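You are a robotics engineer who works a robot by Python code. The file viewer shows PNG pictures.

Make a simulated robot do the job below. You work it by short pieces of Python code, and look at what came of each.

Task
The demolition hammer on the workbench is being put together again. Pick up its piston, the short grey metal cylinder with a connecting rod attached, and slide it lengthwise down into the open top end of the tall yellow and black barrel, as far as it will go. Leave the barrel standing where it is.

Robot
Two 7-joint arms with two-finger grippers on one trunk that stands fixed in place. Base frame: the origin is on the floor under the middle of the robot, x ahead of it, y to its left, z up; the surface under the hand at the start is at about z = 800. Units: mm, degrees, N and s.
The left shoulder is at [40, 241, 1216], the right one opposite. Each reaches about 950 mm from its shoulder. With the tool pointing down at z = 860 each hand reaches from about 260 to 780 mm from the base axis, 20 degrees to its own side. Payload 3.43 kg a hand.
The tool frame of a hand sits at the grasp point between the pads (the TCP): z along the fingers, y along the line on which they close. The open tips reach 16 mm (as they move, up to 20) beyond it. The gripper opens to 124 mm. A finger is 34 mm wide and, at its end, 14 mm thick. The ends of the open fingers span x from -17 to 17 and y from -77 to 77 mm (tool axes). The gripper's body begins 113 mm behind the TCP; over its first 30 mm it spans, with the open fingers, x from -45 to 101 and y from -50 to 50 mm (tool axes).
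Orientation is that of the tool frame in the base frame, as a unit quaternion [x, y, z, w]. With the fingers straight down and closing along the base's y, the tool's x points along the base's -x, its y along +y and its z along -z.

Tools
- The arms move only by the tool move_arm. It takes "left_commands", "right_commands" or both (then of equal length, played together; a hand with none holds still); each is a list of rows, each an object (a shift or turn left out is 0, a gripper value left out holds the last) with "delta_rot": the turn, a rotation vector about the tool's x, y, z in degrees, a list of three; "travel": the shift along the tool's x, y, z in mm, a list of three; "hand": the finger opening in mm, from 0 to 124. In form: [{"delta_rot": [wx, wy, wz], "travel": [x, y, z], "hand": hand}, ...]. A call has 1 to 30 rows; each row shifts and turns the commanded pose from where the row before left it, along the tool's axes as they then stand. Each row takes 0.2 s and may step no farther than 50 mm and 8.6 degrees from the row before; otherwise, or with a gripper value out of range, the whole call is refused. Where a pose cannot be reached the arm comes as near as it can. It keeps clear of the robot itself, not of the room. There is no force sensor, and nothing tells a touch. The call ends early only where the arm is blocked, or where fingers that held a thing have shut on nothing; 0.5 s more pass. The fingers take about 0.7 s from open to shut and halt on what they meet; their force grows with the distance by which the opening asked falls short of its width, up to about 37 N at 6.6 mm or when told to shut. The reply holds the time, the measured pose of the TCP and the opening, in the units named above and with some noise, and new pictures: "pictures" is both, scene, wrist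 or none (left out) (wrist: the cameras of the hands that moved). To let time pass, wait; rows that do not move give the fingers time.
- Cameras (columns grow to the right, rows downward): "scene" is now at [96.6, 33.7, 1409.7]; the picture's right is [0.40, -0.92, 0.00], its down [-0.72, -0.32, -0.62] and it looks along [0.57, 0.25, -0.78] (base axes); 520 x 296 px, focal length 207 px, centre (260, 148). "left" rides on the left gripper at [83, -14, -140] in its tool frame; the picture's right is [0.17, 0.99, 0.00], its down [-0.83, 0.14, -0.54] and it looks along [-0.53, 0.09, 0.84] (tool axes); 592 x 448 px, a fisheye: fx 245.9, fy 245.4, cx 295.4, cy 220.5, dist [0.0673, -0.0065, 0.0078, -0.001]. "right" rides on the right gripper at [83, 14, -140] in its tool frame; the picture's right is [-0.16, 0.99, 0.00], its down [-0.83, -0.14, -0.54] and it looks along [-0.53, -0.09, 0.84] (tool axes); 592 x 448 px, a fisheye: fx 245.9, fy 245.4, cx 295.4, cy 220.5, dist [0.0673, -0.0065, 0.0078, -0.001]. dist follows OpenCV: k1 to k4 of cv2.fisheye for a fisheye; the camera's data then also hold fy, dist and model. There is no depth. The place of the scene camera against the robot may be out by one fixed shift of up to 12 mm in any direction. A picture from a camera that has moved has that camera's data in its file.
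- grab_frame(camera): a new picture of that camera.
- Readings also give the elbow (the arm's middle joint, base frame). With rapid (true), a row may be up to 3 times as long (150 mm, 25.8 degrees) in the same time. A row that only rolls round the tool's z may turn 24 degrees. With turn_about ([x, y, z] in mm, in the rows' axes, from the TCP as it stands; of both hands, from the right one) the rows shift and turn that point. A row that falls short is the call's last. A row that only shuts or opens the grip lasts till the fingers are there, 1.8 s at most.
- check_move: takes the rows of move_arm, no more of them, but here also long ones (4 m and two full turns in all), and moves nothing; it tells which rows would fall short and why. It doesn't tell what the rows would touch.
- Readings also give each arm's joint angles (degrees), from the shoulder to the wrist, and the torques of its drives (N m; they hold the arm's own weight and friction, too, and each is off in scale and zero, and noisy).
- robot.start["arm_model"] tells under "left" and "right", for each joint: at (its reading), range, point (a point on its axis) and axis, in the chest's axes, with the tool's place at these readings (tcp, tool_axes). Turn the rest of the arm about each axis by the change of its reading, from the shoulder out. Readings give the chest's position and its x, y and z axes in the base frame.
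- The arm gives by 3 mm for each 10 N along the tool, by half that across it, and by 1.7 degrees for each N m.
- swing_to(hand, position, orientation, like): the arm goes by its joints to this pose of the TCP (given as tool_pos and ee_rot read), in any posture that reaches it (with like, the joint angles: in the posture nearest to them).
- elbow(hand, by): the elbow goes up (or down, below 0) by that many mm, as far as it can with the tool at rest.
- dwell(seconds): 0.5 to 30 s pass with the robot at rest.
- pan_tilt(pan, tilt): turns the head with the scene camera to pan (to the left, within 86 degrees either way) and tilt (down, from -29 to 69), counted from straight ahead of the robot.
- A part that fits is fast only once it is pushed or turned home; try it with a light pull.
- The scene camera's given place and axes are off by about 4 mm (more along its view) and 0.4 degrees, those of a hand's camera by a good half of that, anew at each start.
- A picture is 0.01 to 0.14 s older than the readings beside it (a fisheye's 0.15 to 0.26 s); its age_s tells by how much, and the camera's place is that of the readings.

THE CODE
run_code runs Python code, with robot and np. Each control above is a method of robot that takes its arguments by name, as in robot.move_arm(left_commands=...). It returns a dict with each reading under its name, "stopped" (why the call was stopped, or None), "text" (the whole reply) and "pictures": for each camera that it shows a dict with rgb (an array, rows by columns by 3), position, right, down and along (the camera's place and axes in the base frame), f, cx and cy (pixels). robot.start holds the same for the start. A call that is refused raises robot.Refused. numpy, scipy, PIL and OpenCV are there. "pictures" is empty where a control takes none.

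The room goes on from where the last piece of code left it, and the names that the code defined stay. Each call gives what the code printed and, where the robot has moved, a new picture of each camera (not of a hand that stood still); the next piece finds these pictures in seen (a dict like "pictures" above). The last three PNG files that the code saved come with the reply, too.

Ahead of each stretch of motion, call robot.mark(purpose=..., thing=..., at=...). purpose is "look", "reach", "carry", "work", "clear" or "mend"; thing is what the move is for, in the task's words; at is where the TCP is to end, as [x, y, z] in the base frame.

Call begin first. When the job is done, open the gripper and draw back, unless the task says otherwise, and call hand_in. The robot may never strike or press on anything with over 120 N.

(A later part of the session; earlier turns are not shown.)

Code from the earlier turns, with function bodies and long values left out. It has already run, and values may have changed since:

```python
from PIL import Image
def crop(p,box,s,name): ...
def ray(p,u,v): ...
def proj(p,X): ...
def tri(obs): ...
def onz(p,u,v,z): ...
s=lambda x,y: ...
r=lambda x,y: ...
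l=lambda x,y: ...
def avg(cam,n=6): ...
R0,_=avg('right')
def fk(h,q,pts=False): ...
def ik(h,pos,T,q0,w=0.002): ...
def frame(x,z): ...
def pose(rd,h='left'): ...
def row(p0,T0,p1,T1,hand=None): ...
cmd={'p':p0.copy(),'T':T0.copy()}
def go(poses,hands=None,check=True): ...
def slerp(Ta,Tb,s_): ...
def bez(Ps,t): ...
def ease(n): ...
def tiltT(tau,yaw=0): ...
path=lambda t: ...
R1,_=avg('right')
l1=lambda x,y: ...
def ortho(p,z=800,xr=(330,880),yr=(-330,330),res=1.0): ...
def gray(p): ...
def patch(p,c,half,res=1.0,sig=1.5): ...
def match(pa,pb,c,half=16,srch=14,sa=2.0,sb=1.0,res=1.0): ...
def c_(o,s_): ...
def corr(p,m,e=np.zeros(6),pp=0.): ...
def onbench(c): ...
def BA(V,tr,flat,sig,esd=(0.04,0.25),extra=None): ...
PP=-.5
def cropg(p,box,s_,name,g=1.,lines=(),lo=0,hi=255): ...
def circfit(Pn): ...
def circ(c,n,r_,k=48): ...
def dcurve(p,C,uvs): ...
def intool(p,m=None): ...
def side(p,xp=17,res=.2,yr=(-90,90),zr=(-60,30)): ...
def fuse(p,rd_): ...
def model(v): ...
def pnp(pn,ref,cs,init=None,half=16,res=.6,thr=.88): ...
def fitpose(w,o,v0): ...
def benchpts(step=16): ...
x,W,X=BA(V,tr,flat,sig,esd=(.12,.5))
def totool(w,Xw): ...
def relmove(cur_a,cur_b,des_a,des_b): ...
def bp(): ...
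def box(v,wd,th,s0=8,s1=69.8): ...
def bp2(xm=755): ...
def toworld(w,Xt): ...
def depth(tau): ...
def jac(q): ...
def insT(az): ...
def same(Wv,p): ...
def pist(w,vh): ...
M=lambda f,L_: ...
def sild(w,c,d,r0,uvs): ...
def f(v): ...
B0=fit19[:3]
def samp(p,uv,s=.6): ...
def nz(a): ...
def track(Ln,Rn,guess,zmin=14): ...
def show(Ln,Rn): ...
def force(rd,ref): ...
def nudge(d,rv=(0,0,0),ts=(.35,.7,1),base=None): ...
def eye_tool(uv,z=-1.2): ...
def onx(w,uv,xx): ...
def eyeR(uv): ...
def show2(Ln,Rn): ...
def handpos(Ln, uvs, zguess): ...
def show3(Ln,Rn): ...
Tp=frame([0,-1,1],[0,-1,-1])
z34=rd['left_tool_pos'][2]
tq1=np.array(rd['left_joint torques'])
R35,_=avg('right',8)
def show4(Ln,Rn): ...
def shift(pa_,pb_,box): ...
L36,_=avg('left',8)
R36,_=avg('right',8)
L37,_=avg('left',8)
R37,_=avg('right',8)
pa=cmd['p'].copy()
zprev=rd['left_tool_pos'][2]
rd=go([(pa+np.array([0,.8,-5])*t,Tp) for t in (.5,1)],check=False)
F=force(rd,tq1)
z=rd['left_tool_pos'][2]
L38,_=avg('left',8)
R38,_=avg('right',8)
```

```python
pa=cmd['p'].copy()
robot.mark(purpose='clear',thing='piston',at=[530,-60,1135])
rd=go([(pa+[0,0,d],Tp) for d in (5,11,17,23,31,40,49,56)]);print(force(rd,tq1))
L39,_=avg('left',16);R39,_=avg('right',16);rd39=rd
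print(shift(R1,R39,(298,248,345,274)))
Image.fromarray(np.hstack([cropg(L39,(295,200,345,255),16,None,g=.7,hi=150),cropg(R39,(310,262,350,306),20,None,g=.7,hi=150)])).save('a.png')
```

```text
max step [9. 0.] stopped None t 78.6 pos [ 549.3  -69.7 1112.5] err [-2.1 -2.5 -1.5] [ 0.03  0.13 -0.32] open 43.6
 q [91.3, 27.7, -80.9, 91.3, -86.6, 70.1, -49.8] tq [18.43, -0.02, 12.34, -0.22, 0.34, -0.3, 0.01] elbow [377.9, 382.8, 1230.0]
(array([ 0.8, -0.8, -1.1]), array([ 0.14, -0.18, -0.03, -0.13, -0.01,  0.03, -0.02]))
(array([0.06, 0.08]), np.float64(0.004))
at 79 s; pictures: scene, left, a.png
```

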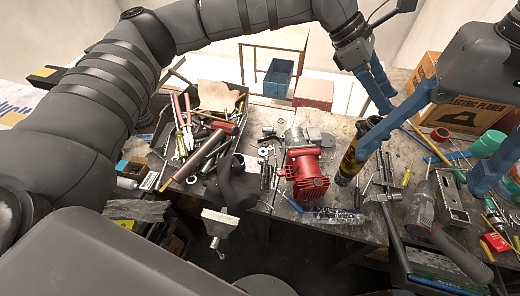

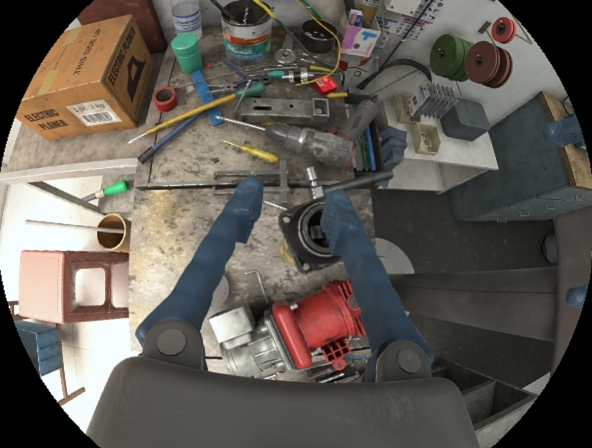

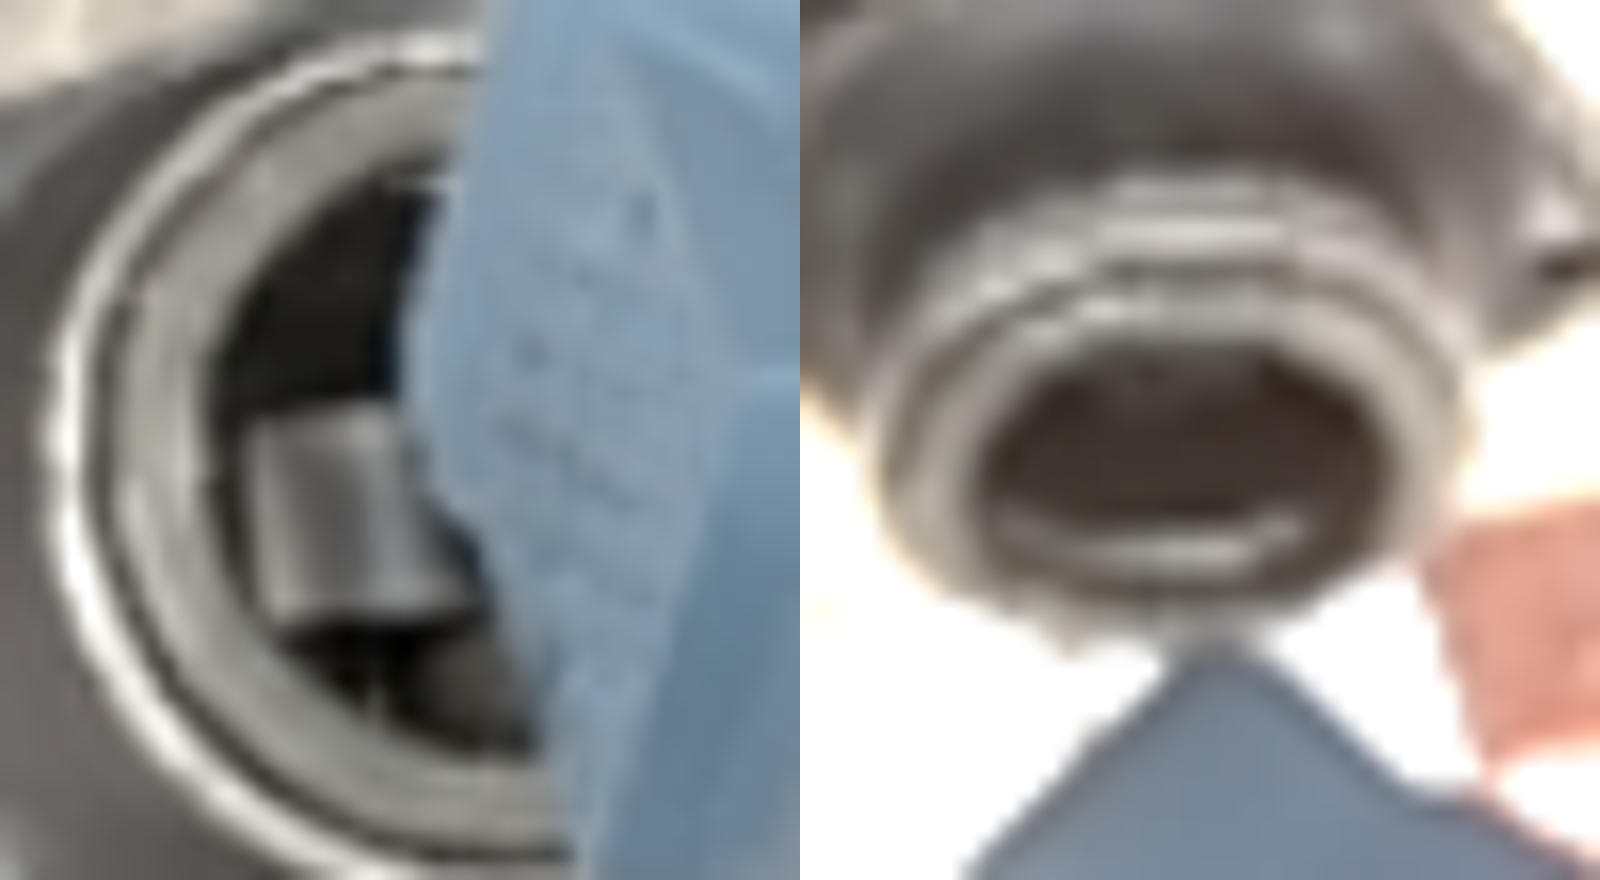

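```python
pa=cmd['p'].copy();pb=pa+[-25,75,110]
robot.mark(purpose='clear',thing='barrel',at=pb.round(1).tolist())
ts=ease(7)
rd=go([(pa+(pb-pa)*t,Tp) for t in ts],[44+80*min(1,t*1.4) for t in ts])
L40,_=avg('left',8);R40,_=avg('right',8);S40,_=avg('scene',6)
print('barrel shift px',shift(R1,R40,(298,248,345,274)),shift(R1,R40,(298,190,345,245)),'disc',shift(R1,R40,(340,230,368,256)))
Image.fromarray(np.hstack([cropg(p_,(230,110,400,310),4,None) for p_ in (R0,R40)])).save('a.png')
uv=proj(corr(L40,x[:6],pp=PP),B0)[0].astype(int)
cropg(L40,(uv[0]-35,uv[1]-35,uv[0]+35,uv[1]+45),12,'b.png',g=.7,hi=200)
```

```text
max step [25.5  0. ] stopped None t 80.6 pos [ 526.     5.2 1223.4] err [-0.4 -2.6 -0.6] [-0.08  0.    0.  ] open 123.7
 q [100.6, 36.6, -76.1, 94.3, -81.4, 82.5, -53.4] tq [17.1, 0.1, 11.12, -1.46, 0.35, -0.29, -0.02] elbow [345.5, 434.5, 1278.3]
barrel shift px (array([0.04, 0.06]), np.float64(0.001)) (array([-0.05,  0.08]), np.float64(0.002)) disc (array([-0.01,  0.05]), np.float64(0.002))
at 81 s; pictures: scene, left, a.png, b.png
```

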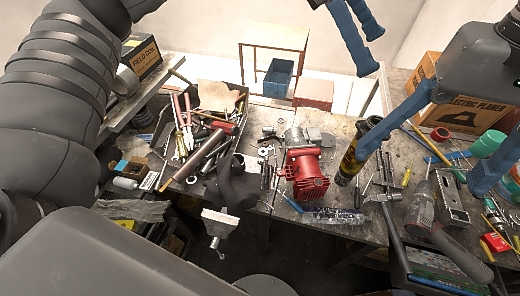

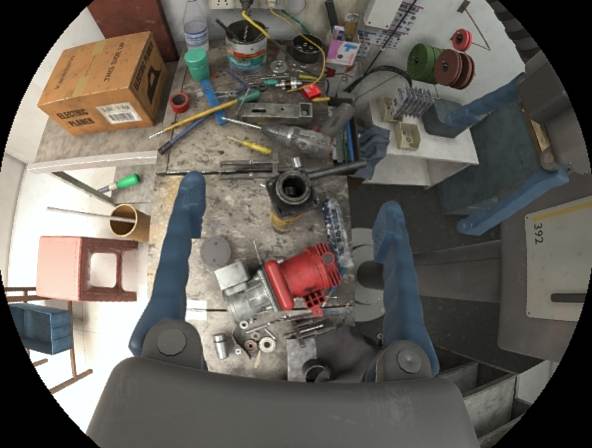

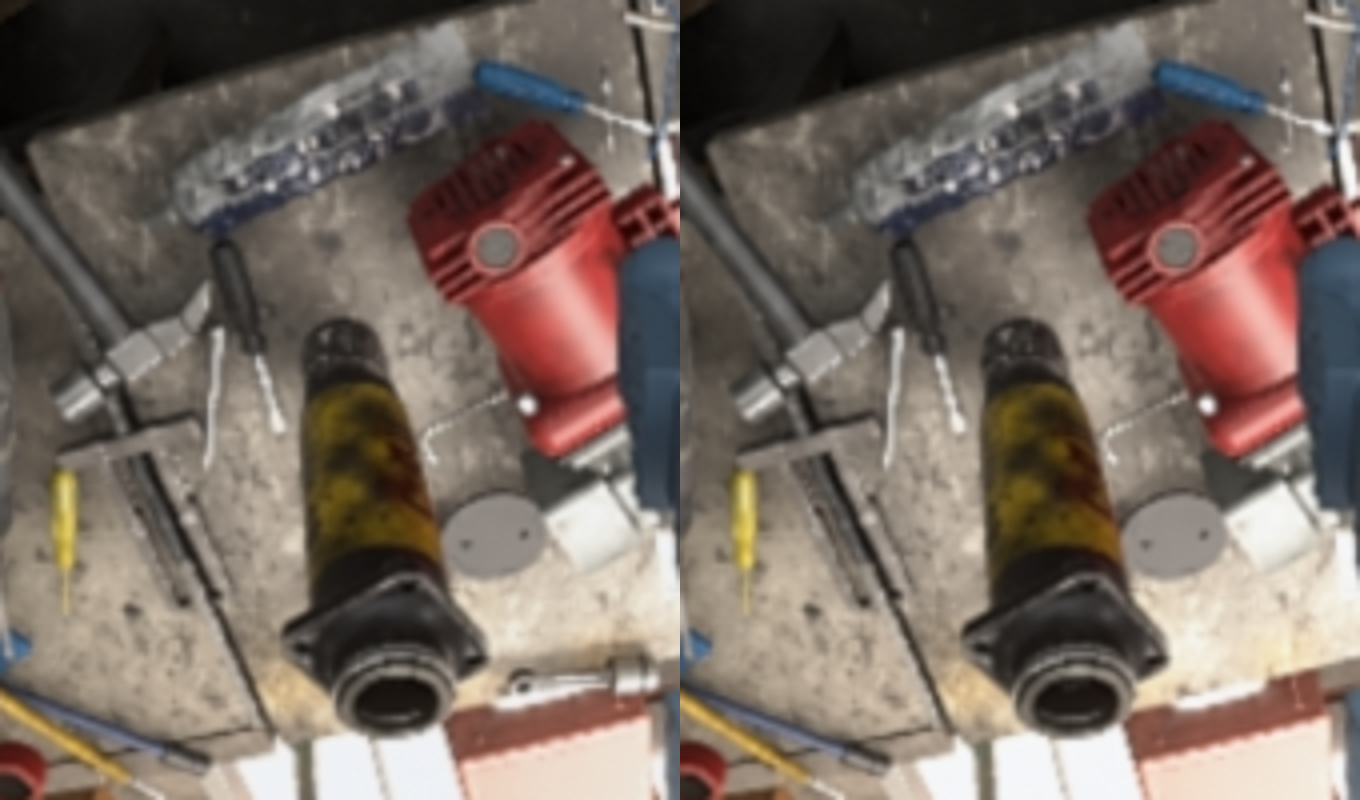

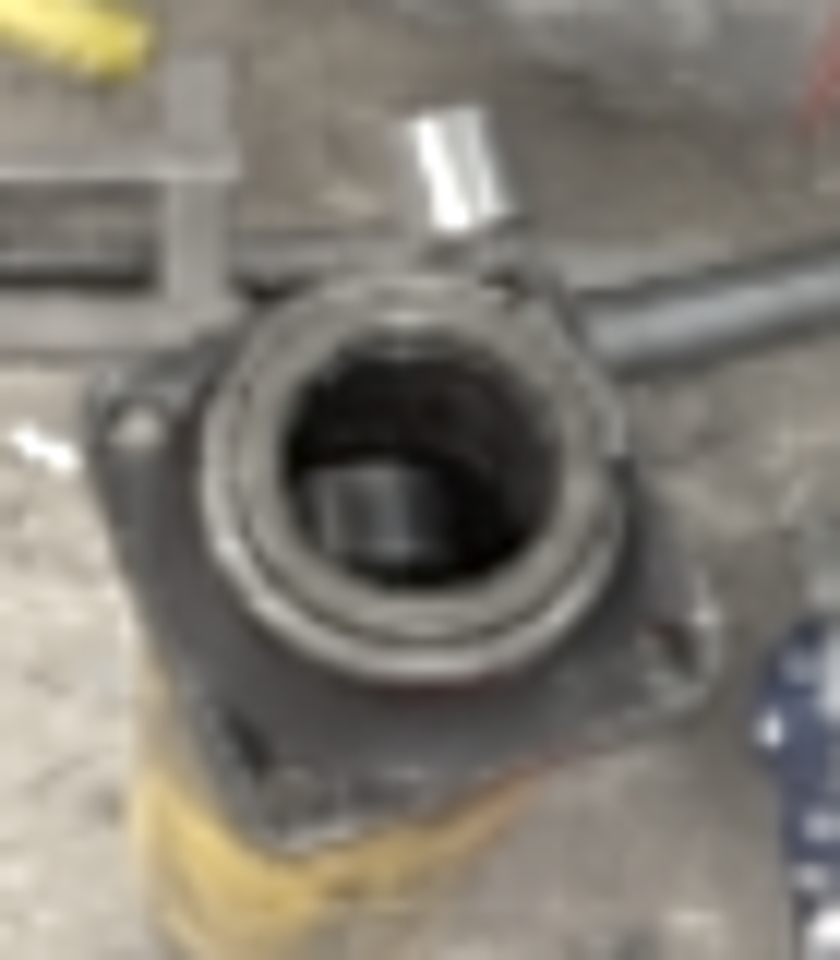

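Request:
hand_in()

```text
Handed in.
```

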